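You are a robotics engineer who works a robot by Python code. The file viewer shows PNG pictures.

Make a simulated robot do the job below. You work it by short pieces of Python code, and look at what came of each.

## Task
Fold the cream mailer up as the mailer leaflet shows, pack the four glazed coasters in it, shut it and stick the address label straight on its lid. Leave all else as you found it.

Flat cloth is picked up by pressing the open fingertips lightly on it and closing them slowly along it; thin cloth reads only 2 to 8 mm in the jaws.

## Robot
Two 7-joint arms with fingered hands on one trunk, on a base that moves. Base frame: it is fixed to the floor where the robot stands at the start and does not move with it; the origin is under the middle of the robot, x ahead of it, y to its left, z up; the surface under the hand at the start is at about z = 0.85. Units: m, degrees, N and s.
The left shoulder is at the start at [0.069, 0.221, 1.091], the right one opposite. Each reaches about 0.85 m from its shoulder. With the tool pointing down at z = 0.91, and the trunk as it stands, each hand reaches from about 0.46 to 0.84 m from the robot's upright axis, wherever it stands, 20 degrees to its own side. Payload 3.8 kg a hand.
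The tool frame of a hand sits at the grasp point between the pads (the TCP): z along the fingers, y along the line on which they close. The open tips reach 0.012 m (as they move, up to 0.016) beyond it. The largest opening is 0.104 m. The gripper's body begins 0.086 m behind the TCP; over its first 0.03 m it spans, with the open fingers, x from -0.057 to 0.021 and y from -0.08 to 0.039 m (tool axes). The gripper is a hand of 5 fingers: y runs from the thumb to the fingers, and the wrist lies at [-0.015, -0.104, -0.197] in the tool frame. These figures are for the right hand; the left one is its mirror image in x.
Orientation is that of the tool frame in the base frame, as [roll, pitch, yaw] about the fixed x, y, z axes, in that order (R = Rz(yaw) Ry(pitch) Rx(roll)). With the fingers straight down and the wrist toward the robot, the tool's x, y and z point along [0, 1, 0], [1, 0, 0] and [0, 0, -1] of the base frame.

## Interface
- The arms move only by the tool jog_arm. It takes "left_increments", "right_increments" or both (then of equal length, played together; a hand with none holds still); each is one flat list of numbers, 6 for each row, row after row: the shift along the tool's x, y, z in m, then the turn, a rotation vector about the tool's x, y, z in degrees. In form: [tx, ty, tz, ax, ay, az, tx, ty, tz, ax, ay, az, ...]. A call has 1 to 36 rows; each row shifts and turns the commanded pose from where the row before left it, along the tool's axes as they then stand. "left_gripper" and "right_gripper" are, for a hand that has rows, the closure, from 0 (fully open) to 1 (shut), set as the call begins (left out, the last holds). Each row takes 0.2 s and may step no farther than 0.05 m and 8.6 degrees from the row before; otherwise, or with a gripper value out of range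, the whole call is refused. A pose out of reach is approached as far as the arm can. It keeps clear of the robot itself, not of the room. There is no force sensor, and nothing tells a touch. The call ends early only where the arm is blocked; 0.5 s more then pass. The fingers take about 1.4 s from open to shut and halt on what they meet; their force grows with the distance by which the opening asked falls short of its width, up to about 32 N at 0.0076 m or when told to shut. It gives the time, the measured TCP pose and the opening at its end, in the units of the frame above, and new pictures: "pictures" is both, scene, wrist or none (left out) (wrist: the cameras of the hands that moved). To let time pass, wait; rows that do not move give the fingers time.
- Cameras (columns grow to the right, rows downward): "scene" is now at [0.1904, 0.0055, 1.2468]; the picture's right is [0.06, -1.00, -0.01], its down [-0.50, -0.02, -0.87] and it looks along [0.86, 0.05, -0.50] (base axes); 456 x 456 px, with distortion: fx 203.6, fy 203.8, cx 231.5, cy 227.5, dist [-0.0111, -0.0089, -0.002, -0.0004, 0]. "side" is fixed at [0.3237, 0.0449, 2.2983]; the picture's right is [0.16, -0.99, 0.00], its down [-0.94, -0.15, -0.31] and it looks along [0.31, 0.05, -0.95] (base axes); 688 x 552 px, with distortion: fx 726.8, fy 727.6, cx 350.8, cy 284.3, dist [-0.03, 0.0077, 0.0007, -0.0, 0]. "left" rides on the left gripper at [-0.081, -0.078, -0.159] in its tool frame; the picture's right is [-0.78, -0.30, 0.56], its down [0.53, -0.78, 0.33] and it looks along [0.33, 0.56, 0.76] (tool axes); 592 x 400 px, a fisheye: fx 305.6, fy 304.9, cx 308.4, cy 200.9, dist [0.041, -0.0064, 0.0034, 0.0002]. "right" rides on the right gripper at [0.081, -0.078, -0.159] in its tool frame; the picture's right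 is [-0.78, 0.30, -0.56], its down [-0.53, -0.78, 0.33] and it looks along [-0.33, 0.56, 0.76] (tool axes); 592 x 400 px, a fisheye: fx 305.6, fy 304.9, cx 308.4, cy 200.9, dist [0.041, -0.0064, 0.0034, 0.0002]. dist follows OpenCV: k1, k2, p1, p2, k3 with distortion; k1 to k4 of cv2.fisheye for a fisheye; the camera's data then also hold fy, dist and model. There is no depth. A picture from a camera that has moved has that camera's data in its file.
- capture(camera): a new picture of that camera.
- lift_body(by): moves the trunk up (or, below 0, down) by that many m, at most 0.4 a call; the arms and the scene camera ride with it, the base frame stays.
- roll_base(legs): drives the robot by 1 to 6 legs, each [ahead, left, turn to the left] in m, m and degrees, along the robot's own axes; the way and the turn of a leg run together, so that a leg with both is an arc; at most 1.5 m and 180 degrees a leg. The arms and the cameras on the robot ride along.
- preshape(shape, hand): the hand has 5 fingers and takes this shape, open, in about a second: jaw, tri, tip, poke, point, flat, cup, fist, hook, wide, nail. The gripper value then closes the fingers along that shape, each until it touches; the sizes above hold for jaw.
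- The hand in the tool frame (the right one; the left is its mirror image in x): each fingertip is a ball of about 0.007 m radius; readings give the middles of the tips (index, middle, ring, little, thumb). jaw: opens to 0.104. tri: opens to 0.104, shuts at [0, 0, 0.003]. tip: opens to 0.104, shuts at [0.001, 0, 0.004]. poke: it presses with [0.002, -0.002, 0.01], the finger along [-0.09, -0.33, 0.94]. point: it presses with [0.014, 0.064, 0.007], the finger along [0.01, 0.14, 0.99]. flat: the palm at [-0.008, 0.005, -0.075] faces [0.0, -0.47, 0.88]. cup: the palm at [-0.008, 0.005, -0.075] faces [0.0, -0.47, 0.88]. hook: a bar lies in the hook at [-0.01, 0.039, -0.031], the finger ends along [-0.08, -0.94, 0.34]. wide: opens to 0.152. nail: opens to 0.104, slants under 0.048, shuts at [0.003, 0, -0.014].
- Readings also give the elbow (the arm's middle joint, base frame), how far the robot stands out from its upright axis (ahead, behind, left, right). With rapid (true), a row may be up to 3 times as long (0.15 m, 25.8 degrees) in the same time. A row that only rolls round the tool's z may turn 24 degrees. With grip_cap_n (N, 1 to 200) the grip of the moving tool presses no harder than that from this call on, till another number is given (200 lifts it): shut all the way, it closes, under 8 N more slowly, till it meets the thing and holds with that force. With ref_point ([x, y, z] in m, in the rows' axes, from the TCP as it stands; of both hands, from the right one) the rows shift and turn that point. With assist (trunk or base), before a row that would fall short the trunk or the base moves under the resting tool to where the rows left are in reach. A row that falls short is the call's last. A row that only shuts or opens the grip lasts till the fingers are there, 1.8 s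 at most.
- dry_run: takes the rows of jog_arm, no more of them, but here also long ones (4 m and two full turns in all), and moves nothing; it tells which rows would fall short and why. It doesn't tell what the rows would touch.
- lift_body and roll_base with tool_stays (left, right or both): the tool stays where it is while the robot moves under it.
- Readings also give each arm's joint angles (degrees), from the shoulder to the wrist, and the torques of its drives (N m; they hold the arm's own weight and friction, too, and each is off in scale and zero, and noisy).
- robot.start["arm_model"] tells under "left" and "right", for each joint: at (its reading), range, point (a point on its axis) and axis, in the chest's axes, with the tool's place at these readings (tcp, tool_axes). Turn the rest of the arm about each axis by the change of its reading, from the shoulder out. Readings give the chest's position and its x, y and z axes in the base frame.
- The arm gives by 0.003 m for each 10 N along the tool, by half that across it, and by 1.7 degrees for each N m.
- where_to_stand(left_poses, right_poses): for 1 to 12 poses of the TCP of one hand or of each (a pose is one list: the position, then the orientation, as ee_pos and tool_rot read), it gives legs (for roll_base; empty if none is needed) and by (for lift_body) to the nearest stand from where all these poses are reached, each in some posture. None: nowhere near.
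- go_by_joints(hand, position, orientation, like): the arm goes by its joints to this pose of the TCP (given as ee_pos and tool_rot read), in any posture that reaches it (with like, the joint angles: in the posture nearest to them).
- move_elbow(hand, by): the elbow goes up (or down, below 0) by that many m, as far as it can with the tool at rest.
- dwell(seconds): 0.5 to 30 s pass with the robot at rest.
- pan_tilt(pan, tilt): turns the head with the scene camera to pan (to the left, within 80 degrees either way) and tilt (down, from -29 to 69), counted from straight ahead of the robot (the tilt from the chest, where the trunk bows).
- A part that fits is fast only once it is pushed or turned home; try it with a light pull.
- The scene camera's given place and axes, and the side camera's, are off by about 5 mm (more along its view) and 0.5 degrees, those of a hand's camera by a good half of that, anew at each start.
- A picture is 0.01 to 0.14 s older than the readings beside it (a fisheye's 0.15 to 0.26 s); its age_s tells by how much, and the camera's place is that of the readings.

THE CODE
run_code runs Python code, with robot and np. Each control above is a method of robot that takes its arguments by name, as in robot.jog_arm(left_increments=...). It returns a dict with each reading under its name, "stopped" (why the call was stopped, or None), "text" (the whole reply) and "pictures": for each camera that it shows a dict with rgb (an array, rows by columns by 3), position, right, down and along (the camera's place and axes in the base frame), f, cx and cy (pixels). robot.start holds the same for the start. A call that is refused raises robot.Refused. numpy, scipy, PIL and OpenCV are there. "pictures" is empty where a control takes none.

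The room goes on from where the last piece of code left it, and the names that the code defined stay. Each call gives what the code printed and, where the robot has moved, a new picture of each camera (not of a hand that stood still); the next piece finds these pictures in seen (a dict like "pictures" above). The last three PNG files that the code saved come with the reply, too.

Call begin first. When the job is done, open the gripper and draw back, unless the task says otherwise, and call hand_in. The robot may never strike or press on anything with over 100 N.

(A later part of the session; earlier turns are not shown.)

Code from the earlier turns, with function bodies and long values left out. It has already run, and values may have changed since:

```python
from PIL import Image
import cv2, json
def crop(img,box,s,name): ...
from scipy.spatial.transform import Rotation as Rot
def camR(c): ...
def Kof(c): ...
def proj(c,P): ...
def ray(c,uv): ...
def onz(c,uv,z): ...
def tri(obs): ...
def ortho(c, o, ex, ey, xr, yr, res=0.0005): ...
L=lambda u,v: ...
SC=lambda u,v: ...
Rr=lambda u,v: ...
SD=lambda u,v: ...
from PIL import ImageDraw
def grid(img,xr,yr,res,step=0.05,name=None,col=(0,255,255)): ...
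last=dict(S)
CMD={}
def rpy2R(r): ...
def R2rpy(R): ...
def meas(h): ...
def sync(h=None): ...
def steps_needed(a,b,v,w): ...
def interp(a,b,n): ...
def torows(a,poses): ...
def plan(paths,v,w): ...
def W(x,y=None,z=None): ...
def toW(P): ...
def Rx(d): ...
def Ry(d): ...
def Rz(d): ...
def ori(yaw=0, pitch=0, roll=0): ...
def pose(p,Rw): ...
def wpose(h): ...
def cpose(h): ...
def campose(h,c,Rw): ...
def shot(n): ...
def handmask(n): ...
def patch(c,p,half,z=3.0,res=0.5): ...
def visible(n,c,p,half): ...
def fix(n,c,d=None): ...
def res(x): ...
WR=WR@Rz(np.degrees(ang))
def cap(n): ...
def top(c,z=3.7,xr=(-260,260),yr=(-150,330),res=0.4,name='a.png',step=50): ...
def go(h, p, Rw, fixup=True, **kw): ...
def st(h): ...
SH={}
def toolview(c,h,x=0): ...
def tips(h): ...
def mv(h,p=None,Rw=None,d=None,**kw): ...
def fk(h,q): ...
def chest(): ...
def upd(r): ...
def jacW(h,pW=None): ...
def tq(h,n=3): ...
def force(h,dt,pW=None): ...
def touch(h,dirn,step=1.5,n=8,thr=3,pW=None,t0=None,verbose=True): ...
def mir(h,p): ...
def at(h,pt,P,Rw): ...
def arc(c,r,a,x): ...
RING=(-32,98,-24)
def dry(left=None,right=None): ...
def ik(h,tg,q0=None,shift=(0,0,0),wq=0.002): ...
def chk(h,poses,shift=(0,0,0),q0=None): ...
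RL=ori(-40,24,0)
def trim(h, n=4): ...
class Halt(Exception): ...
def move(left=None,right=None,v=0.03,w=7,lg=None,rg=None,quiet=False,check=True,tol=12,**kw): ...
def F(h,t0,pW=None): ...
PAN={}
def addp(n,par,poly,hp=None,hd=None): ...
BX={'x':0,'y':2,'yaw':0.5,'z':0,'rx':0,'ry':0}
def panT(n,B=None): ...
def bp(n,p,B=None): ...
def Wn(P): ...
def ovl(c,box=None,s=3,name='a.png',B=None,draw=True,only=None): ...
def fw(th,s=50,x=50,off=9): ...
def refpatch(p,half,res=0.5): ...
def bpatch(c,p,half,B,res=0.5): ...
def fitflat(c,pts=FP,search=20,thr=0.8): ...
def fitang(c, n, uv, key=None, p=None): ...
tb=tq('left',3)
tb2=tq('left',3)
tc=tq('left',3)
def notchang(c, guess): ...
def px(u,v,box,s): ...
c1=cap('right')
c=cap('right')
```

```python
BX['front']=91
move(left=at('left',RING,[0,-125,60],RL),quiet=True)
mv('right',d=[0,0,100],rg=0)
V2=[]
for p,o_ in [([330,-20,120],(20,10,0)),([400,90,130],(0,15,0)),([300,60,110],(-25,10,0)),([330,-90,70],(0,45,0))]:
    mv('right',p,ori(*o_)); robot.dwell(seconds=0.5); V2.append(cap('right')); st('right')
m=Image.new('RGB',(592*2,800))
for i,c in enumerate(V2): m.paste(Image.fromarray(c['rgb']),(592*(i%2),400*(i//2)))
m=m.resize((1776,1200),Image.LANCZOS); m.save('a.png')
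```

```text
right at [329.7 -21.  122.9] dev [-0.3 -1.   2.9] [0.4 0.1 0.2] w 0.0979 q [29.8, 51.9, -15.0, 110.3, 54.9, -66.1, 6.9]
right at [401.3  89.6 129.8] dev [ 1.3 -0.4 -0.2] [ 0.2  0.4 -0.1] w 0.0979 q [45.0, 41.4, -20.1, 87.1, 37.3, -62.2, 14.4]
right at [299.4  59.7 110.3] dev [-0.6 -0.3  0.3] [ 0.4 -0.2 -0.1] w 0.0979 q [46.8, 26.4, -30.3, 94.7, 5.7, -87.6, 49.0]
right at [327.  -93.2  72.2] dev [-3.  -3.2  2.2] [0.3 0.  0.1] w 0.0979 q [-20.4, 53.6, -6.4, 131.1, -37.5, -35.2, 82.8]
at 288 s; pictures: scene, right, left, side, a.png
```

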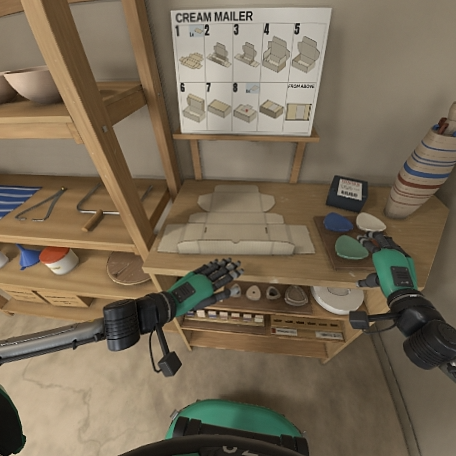

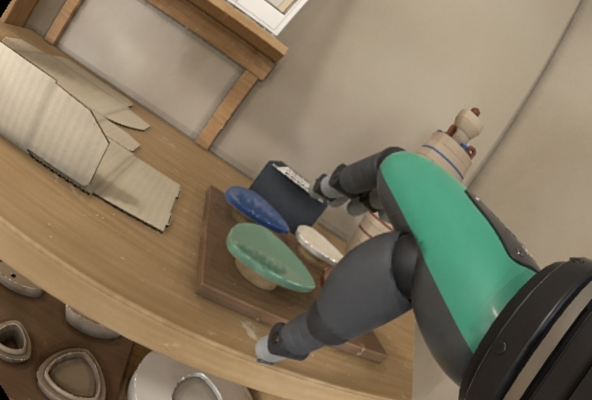

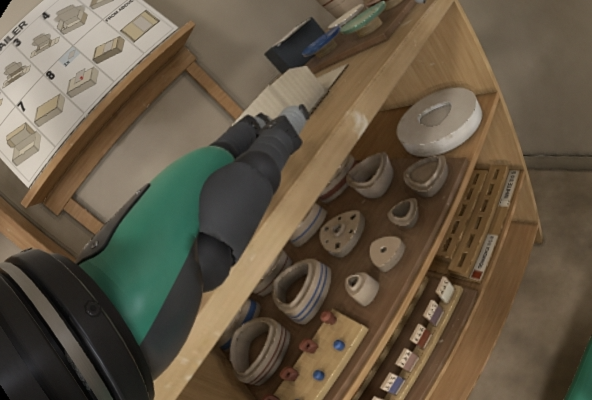

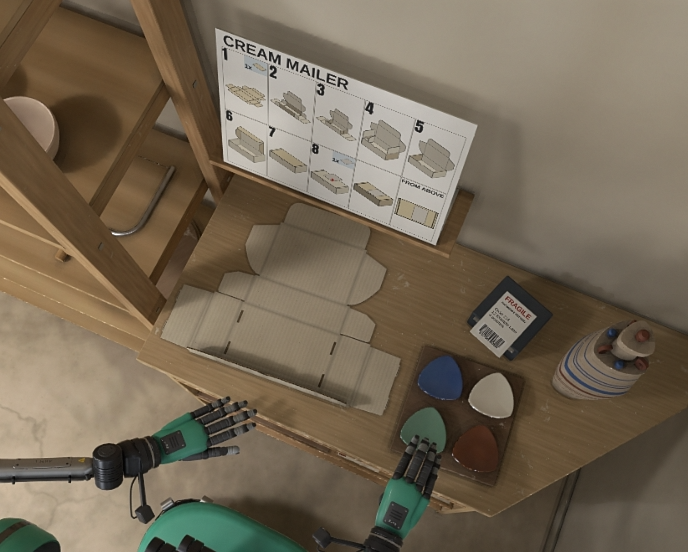

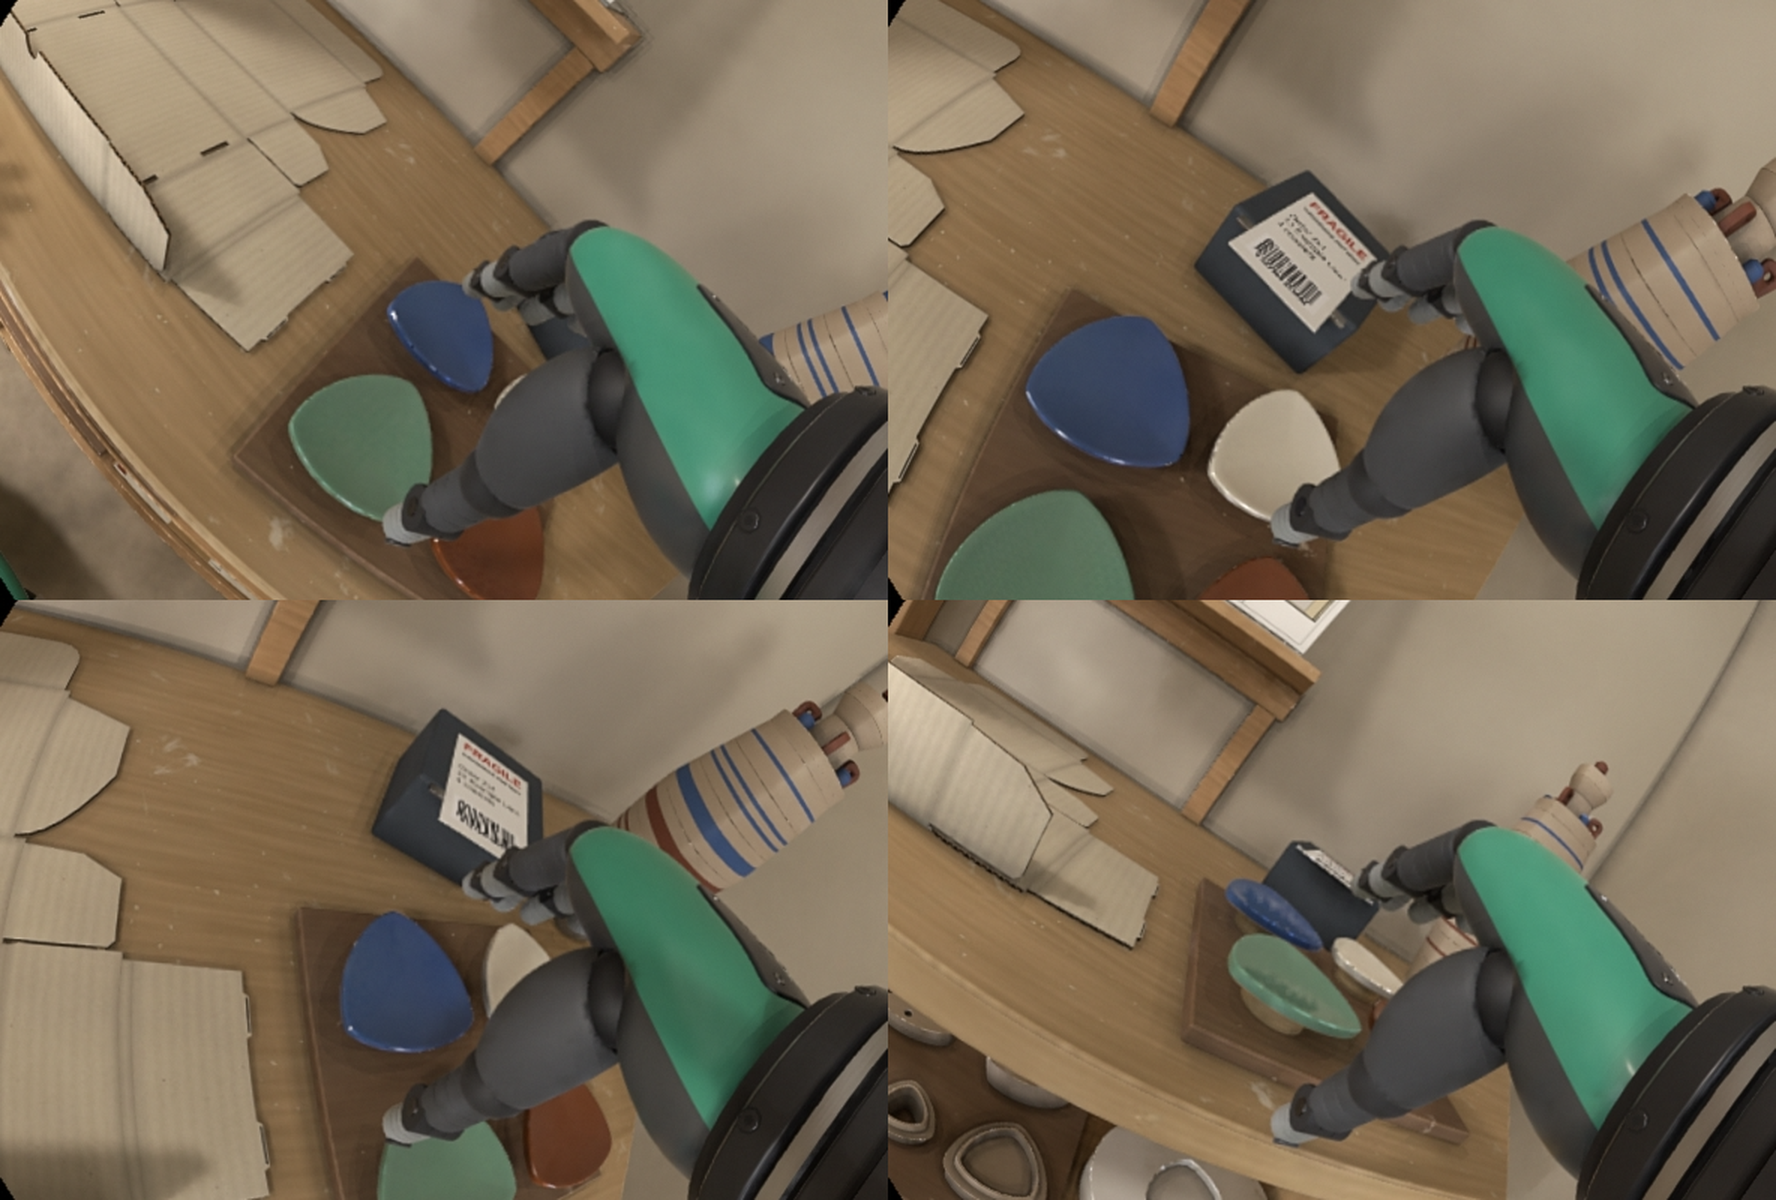

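```python
cs=cap('side'); cs0=cs; cn=cap('scene')
def V(i,u,v): return (V2[i],(u/1.5-592*(i%2)-0.17,v/1.5-400*(i//2)-0.17))
def T(nm,obs): p,e=tri(obs); print(nm,np.round(toW(p),1),np.round(np.array(e)*1000,1)); return toW(p)
SDs=lambda u,v:(cs,(130+u/3-0.33,190+v/3-0.33))
T('label FL',[V(1,1227,242),V(2,439,820),SDs(1019,424)])
T('label FR',[V(1,1313,333),SDs(1110,503)])
T('label BL',[V(1,1314,192),V(2,458,734),SDs(1131,303)])
T('label BR',[V(2,528,783),SDs(1222,375)])
T('disp BL',[V(1,1309,170),V(2,443,709),SDs(1133,257)])
T('blue FL',[V(0,389,314),V(1,1028,398),SDs(866,578)])
T('blue back',[V(1,1148,317),V(2,392,911),SDs(957,496)])
T('tray BL',[V(0,416,258),V(1,1071,289),V(2,302,908),SDs(884,465)])
T('tray FL',[V(0,234,456),SDs(784,774)])
T('ledge FR',[V(3,1320,671),(cs,(449,255)),(cn,(320,135))])
T('post front bottom',[(cs,(152,330)),(cn,(149,254))])
crop(cs['rgb'],(0,0,344,400),3,'a.png'); crop(cn['rgb'],(0,0,340,300),3.5,'b.png')
```

```text
label FL [335.8 188.   76.8] [0.7 1.7 1. ]
label FR [408.7 166.4  73.9] [0.3 0.3]
label BL [372.2 296.8  76.5] [1.9 1.7 1.3]
label BR [444.8 274.4  76.5] [2.7 2.7]
disp BL [361.8 327.9  74.2] [0.8 1.7 1.4]
blue FL [287.2  62.7  30. ] [1.  2.1 1.7]
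blue back [319.3 137.2  38.1] [0.9 1.6 1.1]
tray BL [267.7 141.5  13.2] [0.5 0.3 2.2 2. ]
tray FL [289.3 -71.    3.6] [0.4 0.4]
ledge FR [241.7 252.9 243.7] [3.3 2.2 4. ]
post front bottom [-264.8  -62.5  -27.4] [2.3 2.3]
at 290 s; pictures: a.png, b.png
```

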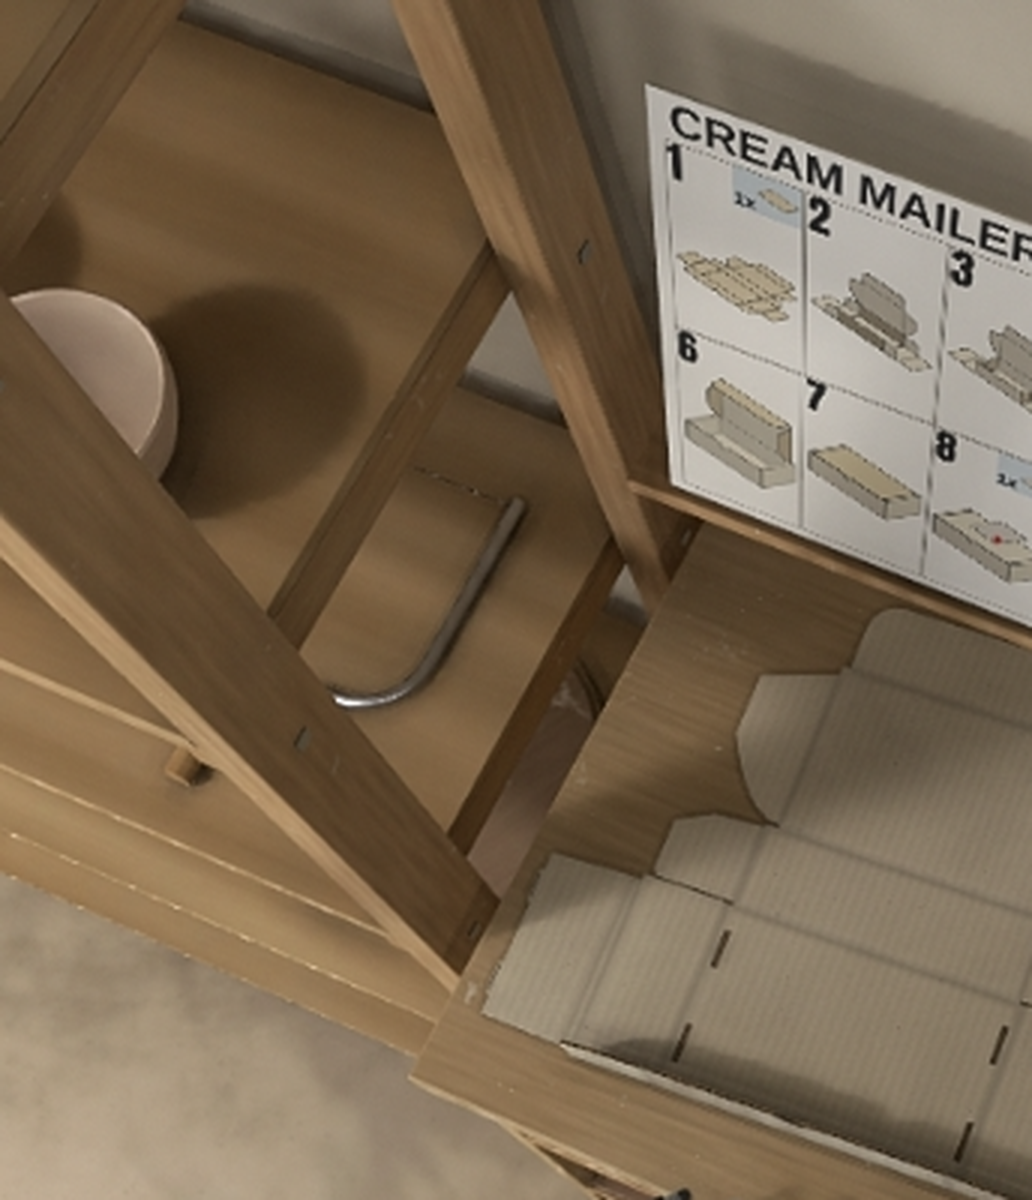

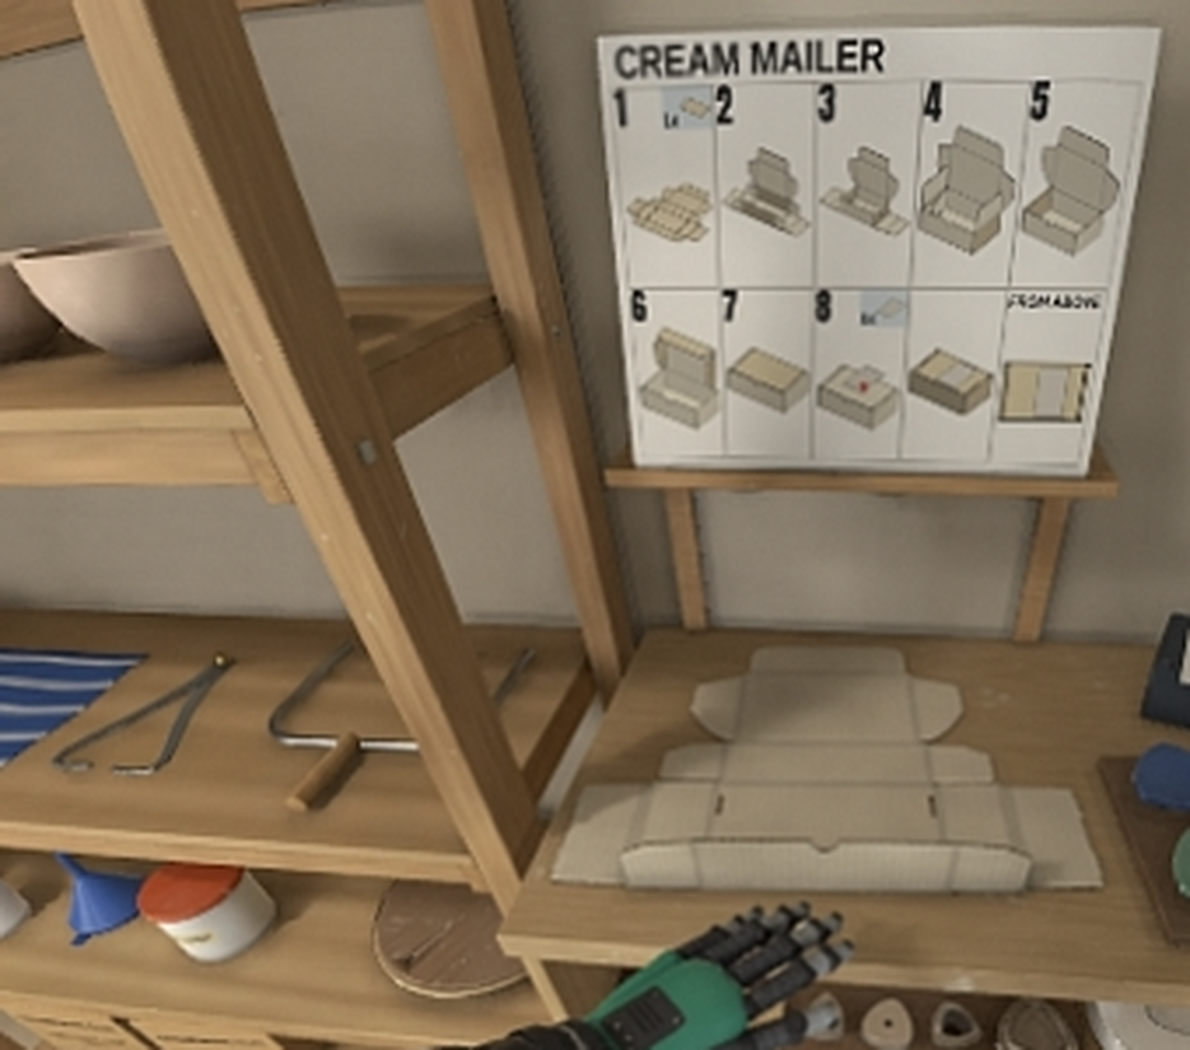

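```python
T('bolt',[(cs,(302/3-.33,738/3-.33)),(cn,(366/3.5-.36,451/3.5-.36))])
T('ledge FL',[(cs,(634/3-.33,483/3-.33)),(cn,(607/3.5-.36,470/3.5-.36))])
def caps(a,b,r0,r1=None,tag=''):
    a=np.array(a,float);b=np.array(b,float); r1=r0 if r1 is None else r1
    n=max(2,int(np.linalg.norm(b-a)/(0.6*min(r0,r1)))+1)
    return [(*(a+(b-a)*t),r0+(r1-r0)*t,tag) for t in np.linspace(0,1,n)]
MCP=np.array([(9,25,-74),(-9,28,-74),(-26,25,-75),(-41,15,-79)],float)
FL=[(44,25,17),(46,27,18),(44,25,17),(37,21,15)]
def finger(i,tip):
    # planar three-link finger with equal middle and end bends
    m=MCP[i]; d=np.array(tip,float)-m; L=np.linalg.norm(d); l=np.array(FL[i],float)
    bs=np.radians(np.arange(0,120,2.)); 
    vx=l[0]+l[1]*np.cos(bs)+l[2]*np.cos(1.7*bs); vy=l[1]*np.sin(bs)+l[2]*np.sin(1.7*bs)
    k=np.argmin(abs(np.hypot(vx,vy)-L)); b=bs[k]; sc=L/np.hypot(vx[k],vy[k]); a0=-np.arctan2(vy[k],vx[k])
    u=d/L; v=np.cross([1,0,0],u); v/=np.linalg.norm(v)
    P=[m]
    for ll,a in zip(l*sc,(a0,a0+b,a0+1.7*b)): P.append(P[-1]+ll*(u*np.cos(a)+v*np.sin(a)))
    t='imrl'[i]
    return caps(P[0],P[1],10,9.5,t)+caps(P[1],P[2],9.5,8.5,t)+caps(P[2],P[3],8.5,7.5,t)
TH={'jaw':lambda t:[(8,-28,-88),(4,-36+min(0,(t[1]+8))*0.25,-52),(2,-14+(t[1]+8)*0.8,-20)],
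    'flat':lambda t:[(18,-25,-95),(28,15,-70),(37,38,-56)],'point':lambda t:[(10,-28,-88),(14,-18,-48),(17,10,-22)],
    'poke':lambda t:[(8,-28,-88),(6,-42,-52),(6,-20,-27)],'wide':lambda t:[(8,-28,-88),(4,-45,-55),(2,-66,-22)],
    'nail':lambda t:[(8,-28,-88),(4,-42,-55),(2,t[1]-21,-16)]}
for k in ('tri','tip'): TH[k]=TH['jaw']
def hand(shape,tp):
    tp=np.array(tp,float); s=[]
    for i in range(4): s+=finger(i,tp[i])
    P=TH[shape](tp[4]); s+=caps(P[0],P[1],15,13,'t')+caps(P[1],P[2],11,10,'t')+caps(P[2],tp[4],9,7.5,'t')
    for x0,x1 in ((4,7),(-15,-12),(-34,-38)): s+=caps((x0,-50,-116),(x1,18,-82),17,15,'palm')
    s+=caps((-15,-62,-128),(-15,-88,-142),36,36,'wrist')+caps((-15,-95,-160),(-15,-104,-197),30,34,'wrist')
    s+=caps((15,-80,-145),(75,-84,-165),9,9,'cam')+[(84,-85,-168,26,'cam')]
    return np.array([a[:4] for a in s]),[a[4] for a in s]
def jawtips(g,kind='jaw'):
    a=np.array([[6,58,3],[-11,60,4],[-28,59,0],[-43,57,-19],[0,-59,2]],float); b=np.array([[6,7,4],[-11,7,4],[-27,8,0],[-42,10,-12],[0,-8,3]],float)
    t=a+(b-a)*g
    if kind in('tri','tip'): t[2]=(-25,-6,-55);t[3]=(-37,-8,-61)
    if kind=='tip': t[1]=(-9,-4,-48)
    return t
HS={'flat':hand('flat',SH[('flat',0)]),'point':hand('point',SH[('point',0)]),'poke':hand('poke',SH[('poke',0)]),'wide':hand('wide',SH[('wide',0)])}
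def JAW(g,kind='jaw'): return hand(kind,jawtips(g,kind))
def curhand(h): return hand(last[h+'_shape'],mir(h,np.array(last[h+'_fingertips'])*1000))
def place(h,H,tg):
    s,t=H; P=toW(tg[0])+mir(h,s[:,:3])@(WR.T@tg[1]).T; return np.c_[P,s[:,3]],t
OB={'table':((-258,-122,-25),(800,380,2)),'tray':((265,-75,0),(495,165,40)),'disp':((322,160,0),(475,330,79)),'post':((-320,-65,-800),(-272,20,1500)),
    'ledge':((-250,240,225),(245,380,560)),'vase':((520,150,0),(640,290,330)),'rack':((-1200,-70,-800),(-300,380,1500))}
def dbox(S,b): 
    lo,hi=np.array(b[0]),np.array(b[1]); q=np.maximum(lo-S[:,:3],S[:,:3]-hi); return np.linalg.norm(np.maximum(q,0),axis=1)+np.minimum(q.max(1),0)-S[:,3]
def dpan(S,n,B=None):
    T_=panT(n,B); Q=(S[:,:3]-T_[:3,3])@T_[:3,:3]; poly=PAN[n][1][:,:2]
    a=poly; b=np.roll(poly,-1,0); ab=b-a; ap=Q[:,None,:2]-a
    t=np.clip((ap*ab).sum(-1)/(ab*ab).sum(-1),0,1); d2=np.linalg.norm(ap-t[...,None]*ab,axis=-1).min(1)
    cond=((a[:,1]>Q[:,None,1])!=(b[:,1]>Q[:,None,1]))&(Q[:,None,0]<ab[:,0]*(Q[:,None,1]-a[:,1])/np.where(ab[:,1]==0,1e-9,ab[:,1])+a[:,0])
    d2[cond.sum(1)%2==1]=0
    return np.hypot(d2,Q[:,2])-S[:,3]-1
def clear(h,H,tg,B=None,lim=8,other=None,arm=True,q0=None,shift=(0,0,0),label=''):
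    S_,t=place(h,H,tg); txt=''; q=None
    if arm:
        q,e,ea,pt=ik(h,tg,q0,shift); a=caps(pt[5],pt[4],33,36,'fore')+caps(pt[4],pt[3],40,65,'elbow')
        S_=np.vstack([S_,[x[:4] for x in a]]); t=t+[x[4] for x in a]
        txt=('IK FAIL %.0f %.0f '%(e,ea) if e>1.5 or ea>1 else '')+'q'+str(np.round(q).astype(int).tolist())
    out=[]
    for n,b in OB.items():
        d=dbox(S_,b); i=d.argmin()
        if d[i]<(lim if n=='table' else lim+15): out.append('%s/%s %.0f'%(n.upper(),t[i],d[i]))
    for n in PAN:
        d=dpan(S_,n,B); i=d.argmin()
        if d[i]<lim: out.append('%s/%s %.0f'%(n,t[i],d[i]))
    if other is not None:
        O,to=other; d=np.linalg.norm(S_[:,None,:3]-O[None,:,:3],axis=-1)-S_[:,None,3]-O[None,:,3]; i,j=np.unravel_index(d.argmin(),d.shape)
        if d[i,j]<35: out.append('OTHER %s/%s %.0f'%(to[j],t[i],d[i,j]))
    print(label,h[0],np.round(toW(tg[0])).astype(int).tolist(),txt,'; '.join(out)); return q
# draw the model over the pictures as a check
def drawhand(im,c,S_,box,s):
    d=ImageDraw.Draw(im); P=Wn(S_[:,:3]); uv=(proj(c,P)-box[:2]+.5)*s; r=S_[:,3]/1000/np.linalg.norm(P-c['position'],axis=1)*c['f']*s
    for (u,v),q in zip(uv,r): d.ellipse([u-q,v-q,u+q,v+q],outline=(0,255,255))
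box=(100,220,456,400); im=ovl(cn,box,4,None,draw=False)
for h in ('left','right'): drawhand(im,cn,place(h,curhand(h),meas(h))[0][::2],box,4)
im.save('a.png')
```

```text
bolt [-278.5  -16.2  337.2] [0.1 0.1]
ledge FL [-230.7  235.1  240.1] [1.4 1.4]
at 290 s; pictures: a.png
```

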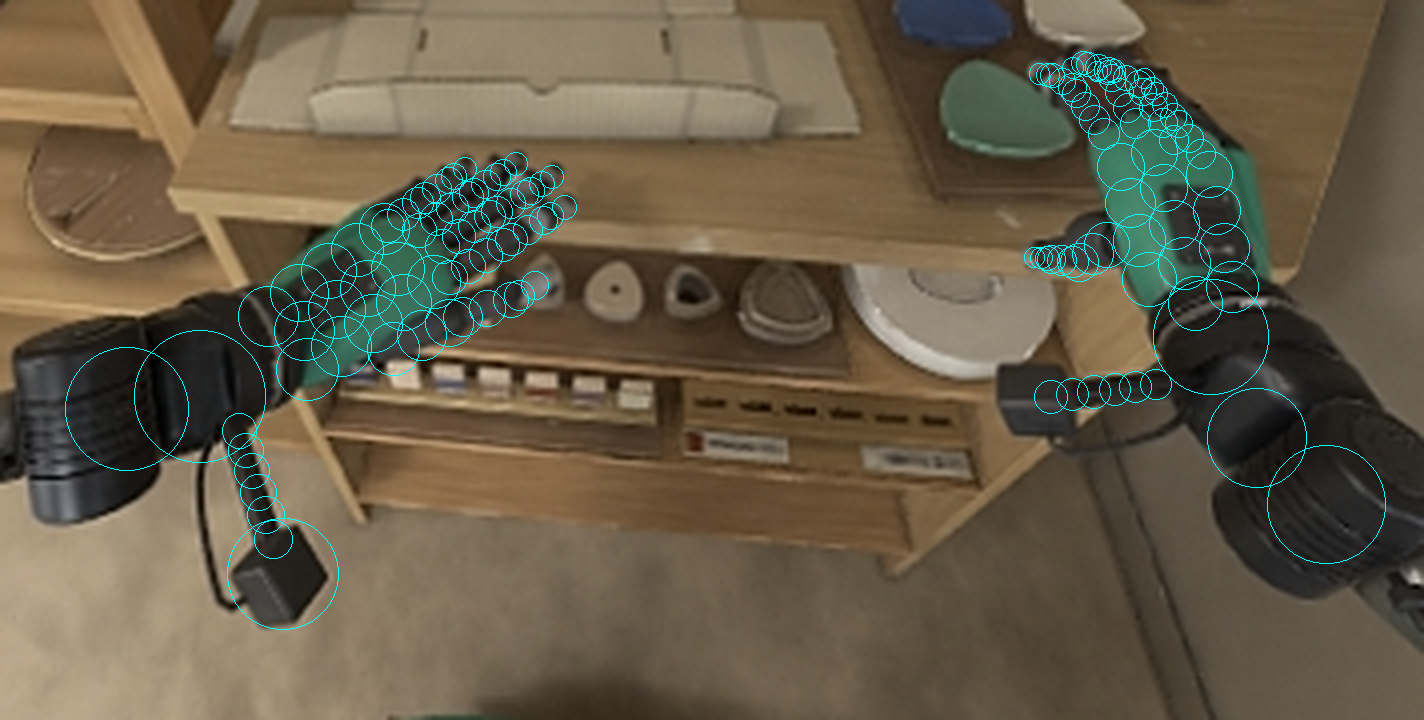

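```python
_hand=hand
def hand(shape,tp):
    s,t=_hand(shape,tp); return np.vstack([s,[[-15,-108,-195,46]]]),t+['wrist']
HS={k:hand(k,SH[(k,0)]) for k in ('flat','point','poke','wide')}
OB['ledge']=((-235,235,222),(245,380,560))
def hori(yaw,pitch,sup=0,h='right'):
    # as ori, then turned about the hand's long axis (sup>0: thumb side up)
    R=ori(yaw,pitch,0); ax=np.array([0,0.883,0.469]); s=1 if h=='right' else -1
    return R@Rot.from_rotvec(ax*np.radians(sup)*s).as_matrix()
IDX=(12,97,-25)
print(hori(90,20,30)@np.array([1,0,0]))
B=dict(BX); B.update(x=5,y=-35,yaw=0)
sh=(0,70,0); q=None
q0=[80,20,-60,80,80,-60,-30]
for th,yw,pt,sup in [(10,85,10,0),(25,85,15,0),(45,88,22,0),(70,92,24,0),(90,95,24,15),(110,95,22,30),(125,95,20,40)]:
    B['back']=th; P=bp('back',[85,166,-9],B)
    q=clear('right',HS['flat'],at('right',IDX,P,hori(yw,pt,sup)),B,q0=q0 if q is None else q,shift=sh,label=th)
```

```text
[-0.0694 -0.8661  0.4951]
10 r [182, 135, -30] IK FAIL 5 2 q[74, 8, -54, 11, 103, -74, -98] TABLE/m -3; TRAY/wrist 9; DISP/wrist 2; lid/i -5; earBR/t 5; wingR/m -10
25 r [178, 130, -12] IK FAIL 2 1 q[74, 9, -51, 11, 105, -77, -99] TRAY/wrist 19; DISP/wrist 5; lid/i -4; wingR/m -10
45 r [171, 117, 8] q[74, 10, -48, 11, 109, -82, -102] DISP/wrist 9; lid/i -2; wingR/i -10
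70 r [168, 89, 31] q[64, 22, -47, 40, 111, -82, -91] lid/i -0; wingR/i -1
90 r [169, 41, 40] q[63, 24, -49, 45, 113, -89, -77] lid/i 0; wingR/t 1
110 r [172, -11, 43] q[59, 29, -51, 56, 116, -91, -60] lid/i 0; wingR/t -10
125 r [174, -46, 41] q[56, 33, -52, 62, 118, -91, -50] lid/i 0; wingR/t -1
at 290 s; pictures: none, as the robot has not moved
```

```python
sh=(0,75,-30); q=None
for th,yw,pt,sup in [(12,68,14,0),(25,70,18,0),(45,75,24,0),(70,88,26,0),(90,95,24,15),(110,97,22,35),(125,97,20,45)]:
    B['back']=th; P=bp('back',[85,166,-9],B)
    q=clear('right',HS['flat'],at('right',IDX,P,hori(yw,pt,sup)),B,q0=q0 if q is None else q,shift=sh,label=th)
B['back']=0; q=None
for p,o_,g in [([-20,-55,110],(6,0,0),0.5),([-20,-55,38],(6,0,0),0.5),([-20,-101,38],(0,0,0),1),([-20,-95,138],(0,-10,0),1),([5,-114,12],(0,5,0),0.3)]:
    q=clear('left',JAW(g,'tri'),pose(p,ori(*o_)),B,q0=q,shift=sh)
```

```text
12 r [176, 109, -33] q[56, 31, -51, 64, 96, -57, -61] TABLE/m 1; TRAY/wrist 0; back/t 7; lid/i -5; earBR/t 3; wingR/m -10
25 r [174, 108, -17] q[55, 32, -48, 64, 100, -58, -65] TRAY/wrist 10; lid/i -5; wingR/m -10
45 r [169, 99, 5] q[54, 31, -44, 64, 107, -63, -72] TRAY/wrist 21; lid/i -3; wingR/i -9
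70 r [167, 83, 29] q[59, 28, -43, 56, 111, -77, -81] lid/i -1; wingR/i -4
90 r [169, 41, 40] q[63, 27, -47, 52, 113, -89, -72] lid/i 0; wingR/t 1
110 r [173, -13, 46] q[61, 29, -49, 57, 117, -96, -53] lid/i 0; wingR/t -8
125 r [175, -48, 44] q[57, 33, -50, 64, 120, -96, -43] back/r 7; lid/i 0; wingR/t 3
 l [-20, -55, 110] q[48, 30, -46, 128, 24, -112, 61] 
 l [-20, -55, 38] q[41, 33, -51, 126, 17, -101, 64] front/t -2
 l [-20, -101, 38] q[37, 38, -52, 136, 18, -101, 63] front/i -2
 l [-20, -95, 138] q[60, 35, -48, 129, 48, -114, 67] 
 l [5, -114, 12] q[47, 41, -71, 136, 12, -97, 77] TABLE/m 2; floor/m 0; front/l -8
at 290 s; pictures: none, as the robot has not moved
```

```python
move(left=pose([-20,-170,110],ori(-25,10,0)),right=pose([300,-70,190],ori(30,10,0)))
upd(robot.preshape(shape='tri',hand='left')); upd(robot.preshape(shape='flat',hand='right'))
move(left=pose([-20,-130,150],ori(0,0,0)),lg=0.5)
r=upd(robot.roll_base(legs=[[0.07,0,0]])); print(r['stopped'],toW([*r['robot x, y, heading'][:2],0.85]),r['robot x, y, heading'])
r=upd(robot.lift_body(by=-0.025)); sync(); print(r['stopped'],toW(chest()[0])); st('left'); st('right')
upd(robot.pan_tilt(pan=6,tilt=40))
```

```text
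left at [ -21.1 -170.3  110.4] dev [-1.1 -0.3  0.4] [-0.2 -0.4 -0.3] w 0.0961 q [40.0, 55.4, -47.4, 142.4, 33.1, -74.1, 46.8]
right at [298.2 -71.9 192.3] dev [-1.8 -1.9  2.3] [ 0.1 -0.3 -0. ] w 0.0979 q [40.9, 68.2, -23.4, 119.8, 73.6, -64.1, 8.8]
left at [ -21.2 -127.7  152.4] dev [-1.2  2.3  2.4] [-0.2 -0.1 -0.2] w 0.0512 q [54.7, 35.4, -48.2, 129.1, 34.0, -106.5, 61.0]
None [  60.166  -498.3899    0.    ] [0.1231, 0.3241, -16.0]
None [  61.4474 -493.6731  316.7   ]
left at [-20.3 -59.2 127.7] dev [0. 0. 0.] [0. 0. 0.] w 0.0512 q [45.3, 25.7, -37.9, 130.6, 22.9, -113.4, 50.2]
right at [300.1  -1.6 167. ] dev [0. 0. 0.] [0. 0. 0.] w 0.0002 q [37.6, 66.4, -17.4, 121.3, 72.5, -66.5, 8.5]
at 302 s; pictures: scene, right, left, side
```

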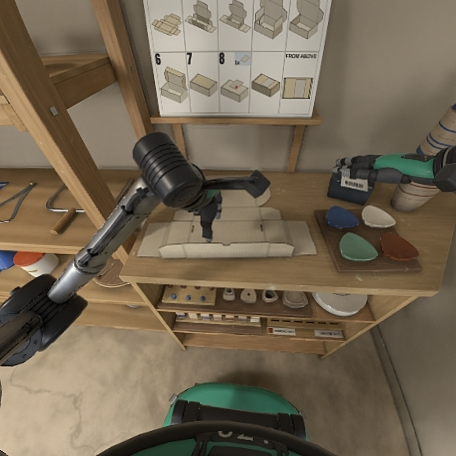

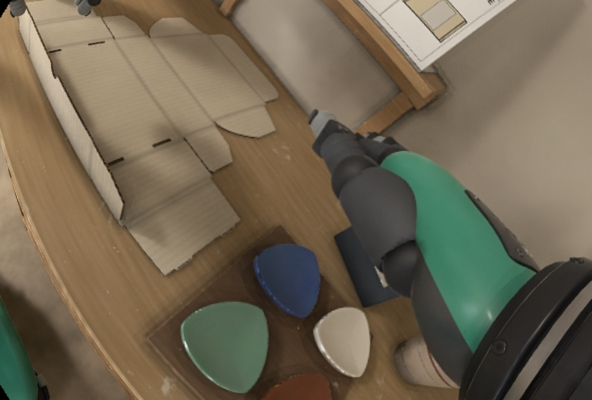

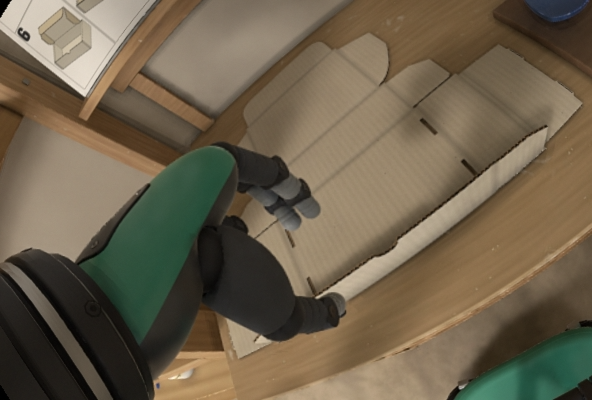

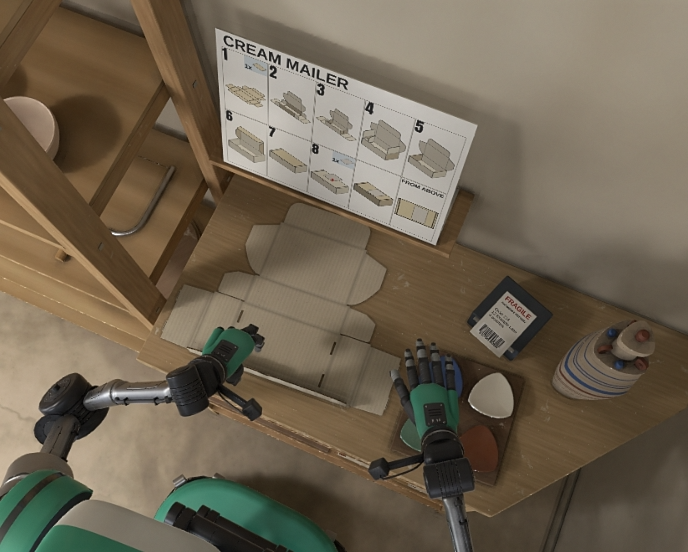

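```python
c=cap('side'); fitflat(c)
Pp=bp('front',[0,-66.3-35]); print(Pp)
RLp=ori(BX['yaw'],0,0)
mv('left',Pp+[0,0,60],RLp); trim('left',3)
mv('left',Pp,RLp,v=0.015)
move(left=CMD['left'],lg=1,grip_cap_n=10); upd(robot.dwell(seconds=0.8)); print(last['left_width'],np.round(tips('left'),1))
c=cap('side'); fitflat(c)
```

```text
n 13 [ 3.35 13.92  6.17] res 0.05
[ 10.4066 -51.3844  37.9947]
left trim [-1.   1.1 -0.8] [ 0.3 -0.1 -0.2]
left at [ 11.9 -52.1  37.1] dev [ 1.5 -0.7 -0.9] [-0.4 -0.1  0.2] w 0.0 q [38.9, 23.6, -48.7, 123.0, 9.5, -104.8, 59.3]
0.0 [[ 20.  -48.   32.9]
 [  3.3 -49.3  33.8]
 [-12.4 -60.6 100.8]
 [-24.2 -62.1 107.6]
 [ 13.1 -62.5  33.9]]
n 13 [ 3.21 13.62  6.05] res 0.12
at 311 s; pictures: scene, left, side
```

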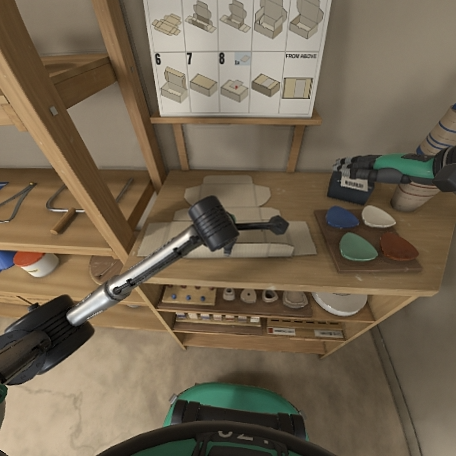

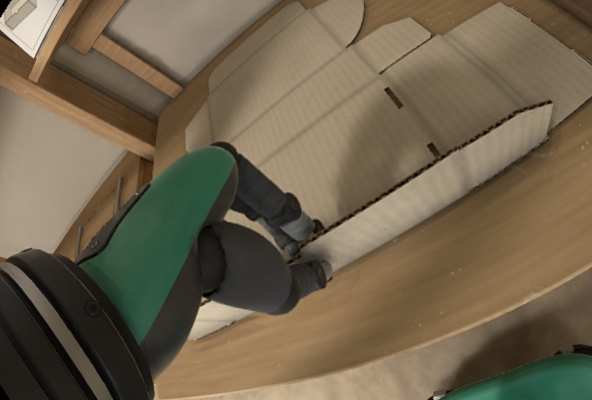

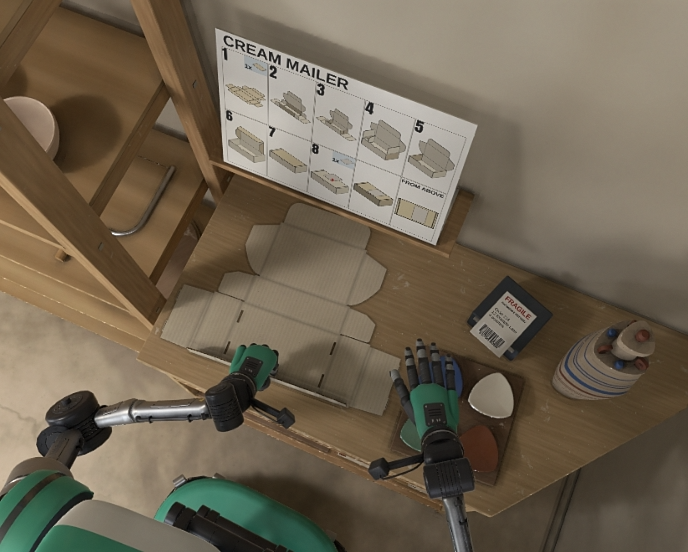

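```python
mv('left',d=[0,0,10],v=0.005)
mv('left',[8,-92,48],ori(1,0,0),v=0.008,w=1.5)
c=cap('side'); BX.update(x=8,y=-28,yaw=1); fitflat(c,thr=0.7)
mv('left',[8,-86,118],ori(1,-8,0),v=0.008); st('left'); robot.dwell(seconds=0.5)
B=dict(BX); B.update(z=66,rx=-12,y=-26)
ovl(cap('right'),(0,0,400,400),2.5,'a.png',B); ovl(cap('side'),(140,195,420,455),3.5,'b.png',B)
```

```text
n 15 [  3.17 -29.06   1.87] res 0.46
left at [  5.2 -86.7 119.7] dev [-2.8 -0.7  1.7] [-0.4  0.1  0.2] w 0.0 q [57.8, 28.8, -50.0, 127.5, 38.8, -115.3, 66.4]
at 317 s; pictures: scene, left, side, a.png, b.png
```

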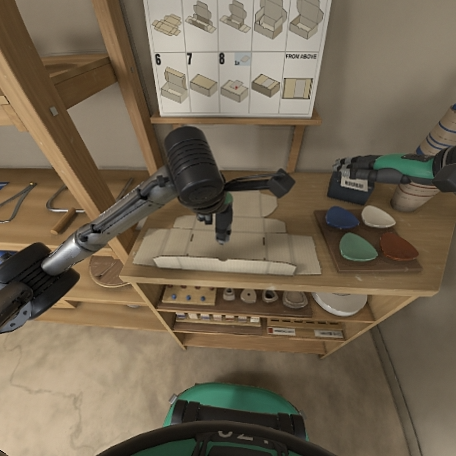

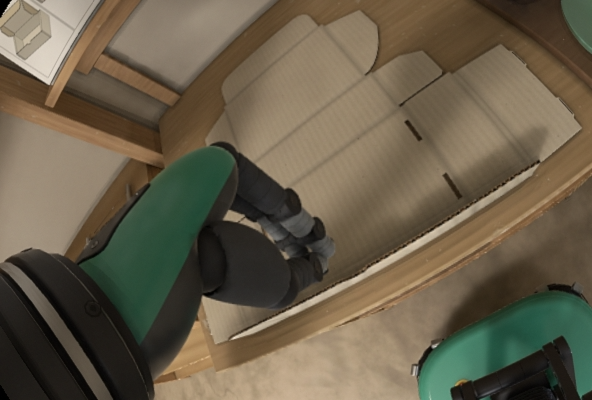

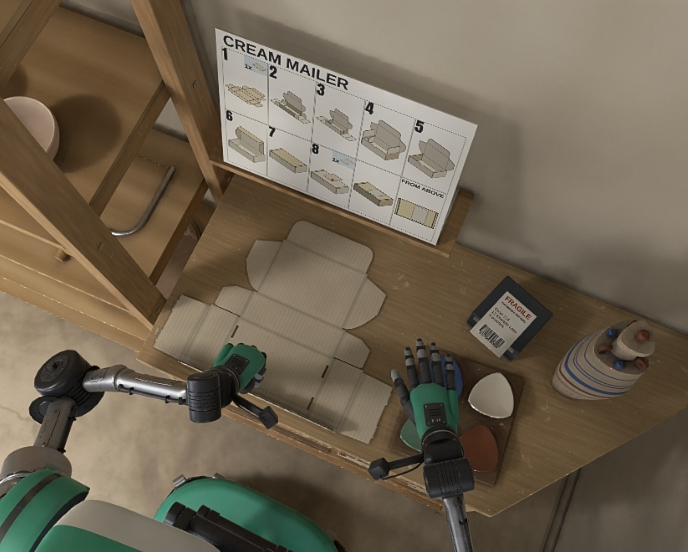

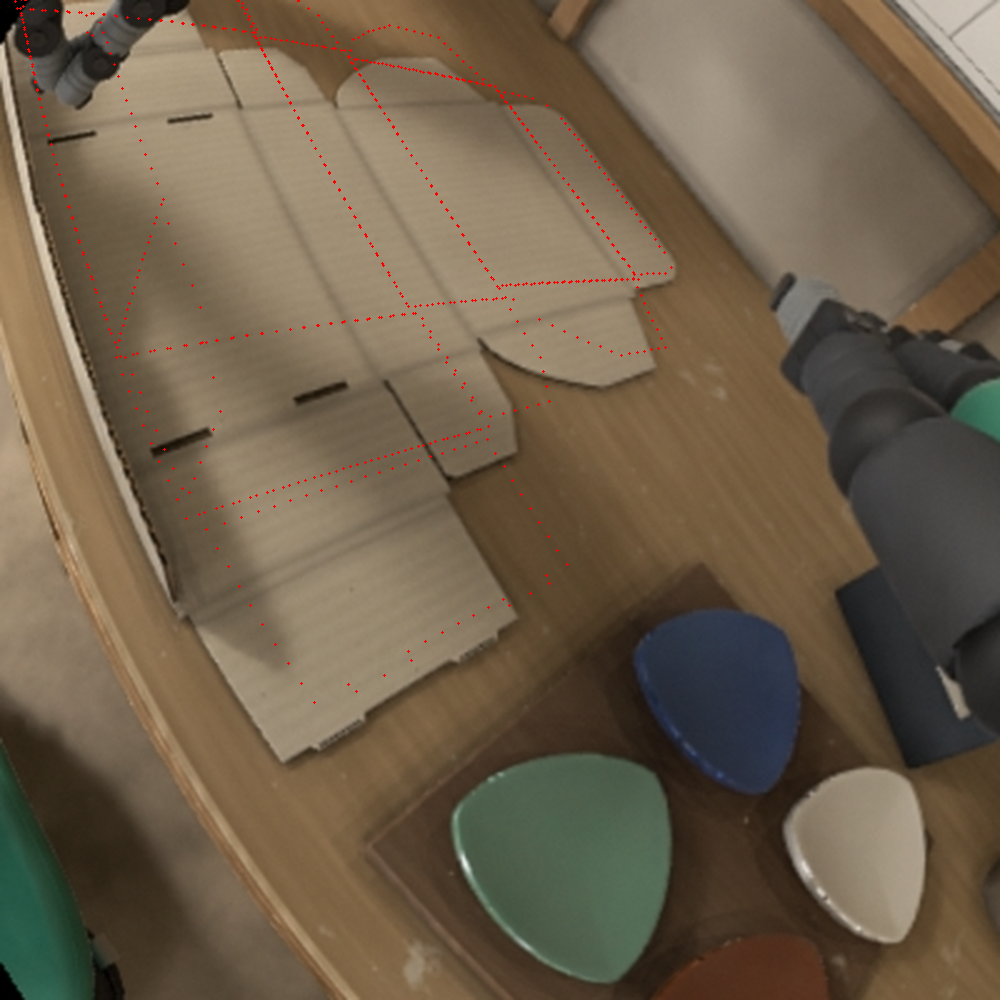

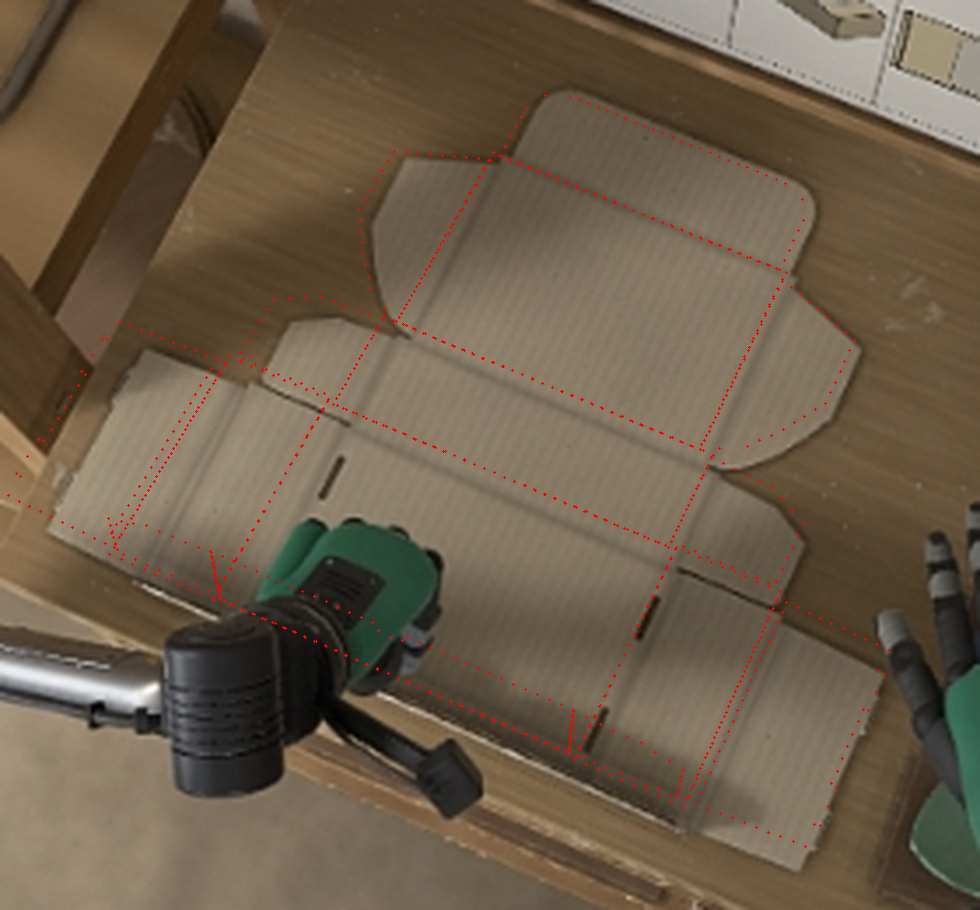

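```python
c=cap('side'); fitflat(c); fitflat(c)
move(left=CMD['left'],lg=0.5,quiet=True)
Pp=bp('front',[0,-66.3-26]); RLp=ori(BX['yaw'],0,0)
mv('left',Pp+[0,2,60],RLp); mv('left',Pp+[0,2,0],RLp,v=0.015)
move(left=CMD['left'],lg=1,grip_cap_n=22); upd(robot.dwell(seconds=0.8)); print(last['left_width'],np.round(tips('left'),1))
t0l=tq('left',2)
ims=[]
for i in range(4):
    c=cap('right'); ims.append(ovl(c,(0,0,260,330),2,None))
    if i<3: mv('left',d=[0,0,10],v=0.008); print(F('left',t0l),last['left_width'],np.round(last['left_fingertips'][4],4))
m=Image.new('RGB',(520*4,660))
for i,im in enumerate(ims): m.paste(im,(520*i,0))
m.save('a.png')
```

```text
n 13 [  5.95 -28.13   1.46] res 0.13
n 13 [  5.96 -28.01   1.46] res 0.11
left at [  8.2 -95.3  30.3] dev [ 0.6 -3.5  1.3] [-0.3  0.1  0.2] w 0.0004 q [51.2, 36.9, -65.1, 131.4, 21.6, -100.4, 74.0]
0.0004 [[  19.9  -92.4   25.9]
 [  -1.8  -92.3   28.5]
 [ -16.6 -100.8   96.1]
 [ -29.1 -101.6  101.2]
 [   9.4 -103.3   27.5]]
[-0.3  0.4 -3. ] 0.0004 [ 0.0002 -0.009   0.0025]
[-0.6  0.2 -2.4] 0.0004 [ 0.0002 -0.009   0.0025]
[-0.7  0.3 -2.5] 0.0004 [ 0.0003 -0.0091  0.0024]
at 327 s; pictures: scene, left, side
```

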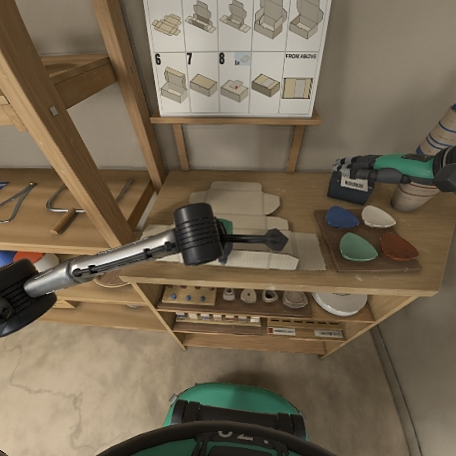

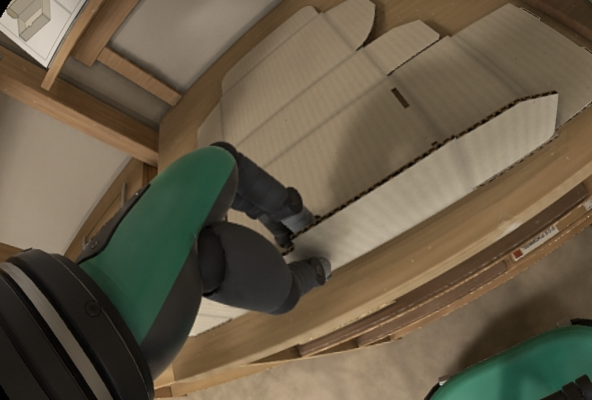

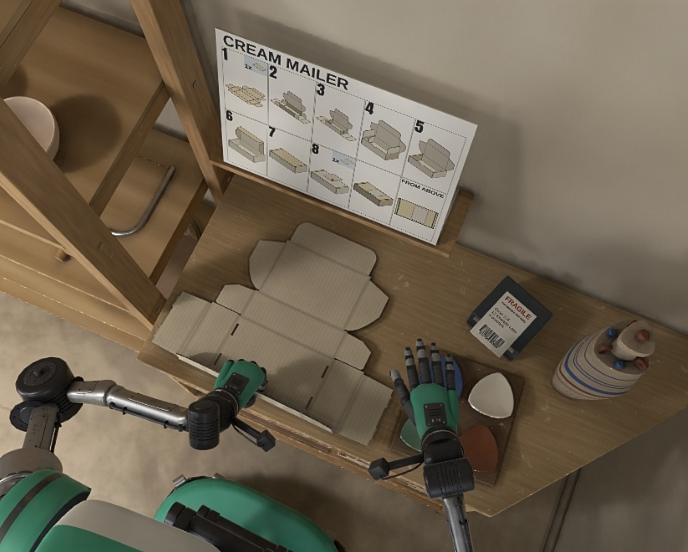

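```python
m.resize((1664,528),Image.LANCZOS).save('a.png')
c=cap('left'); crop(c['rgb'],(200,130,450,330),5,'b.png')
BX['front']=88; ovl(cap('right'),(0,0,400,400),2.5,'c.png')
```

```text
at 327 s; pictures: a.png, b.png, c.png
```

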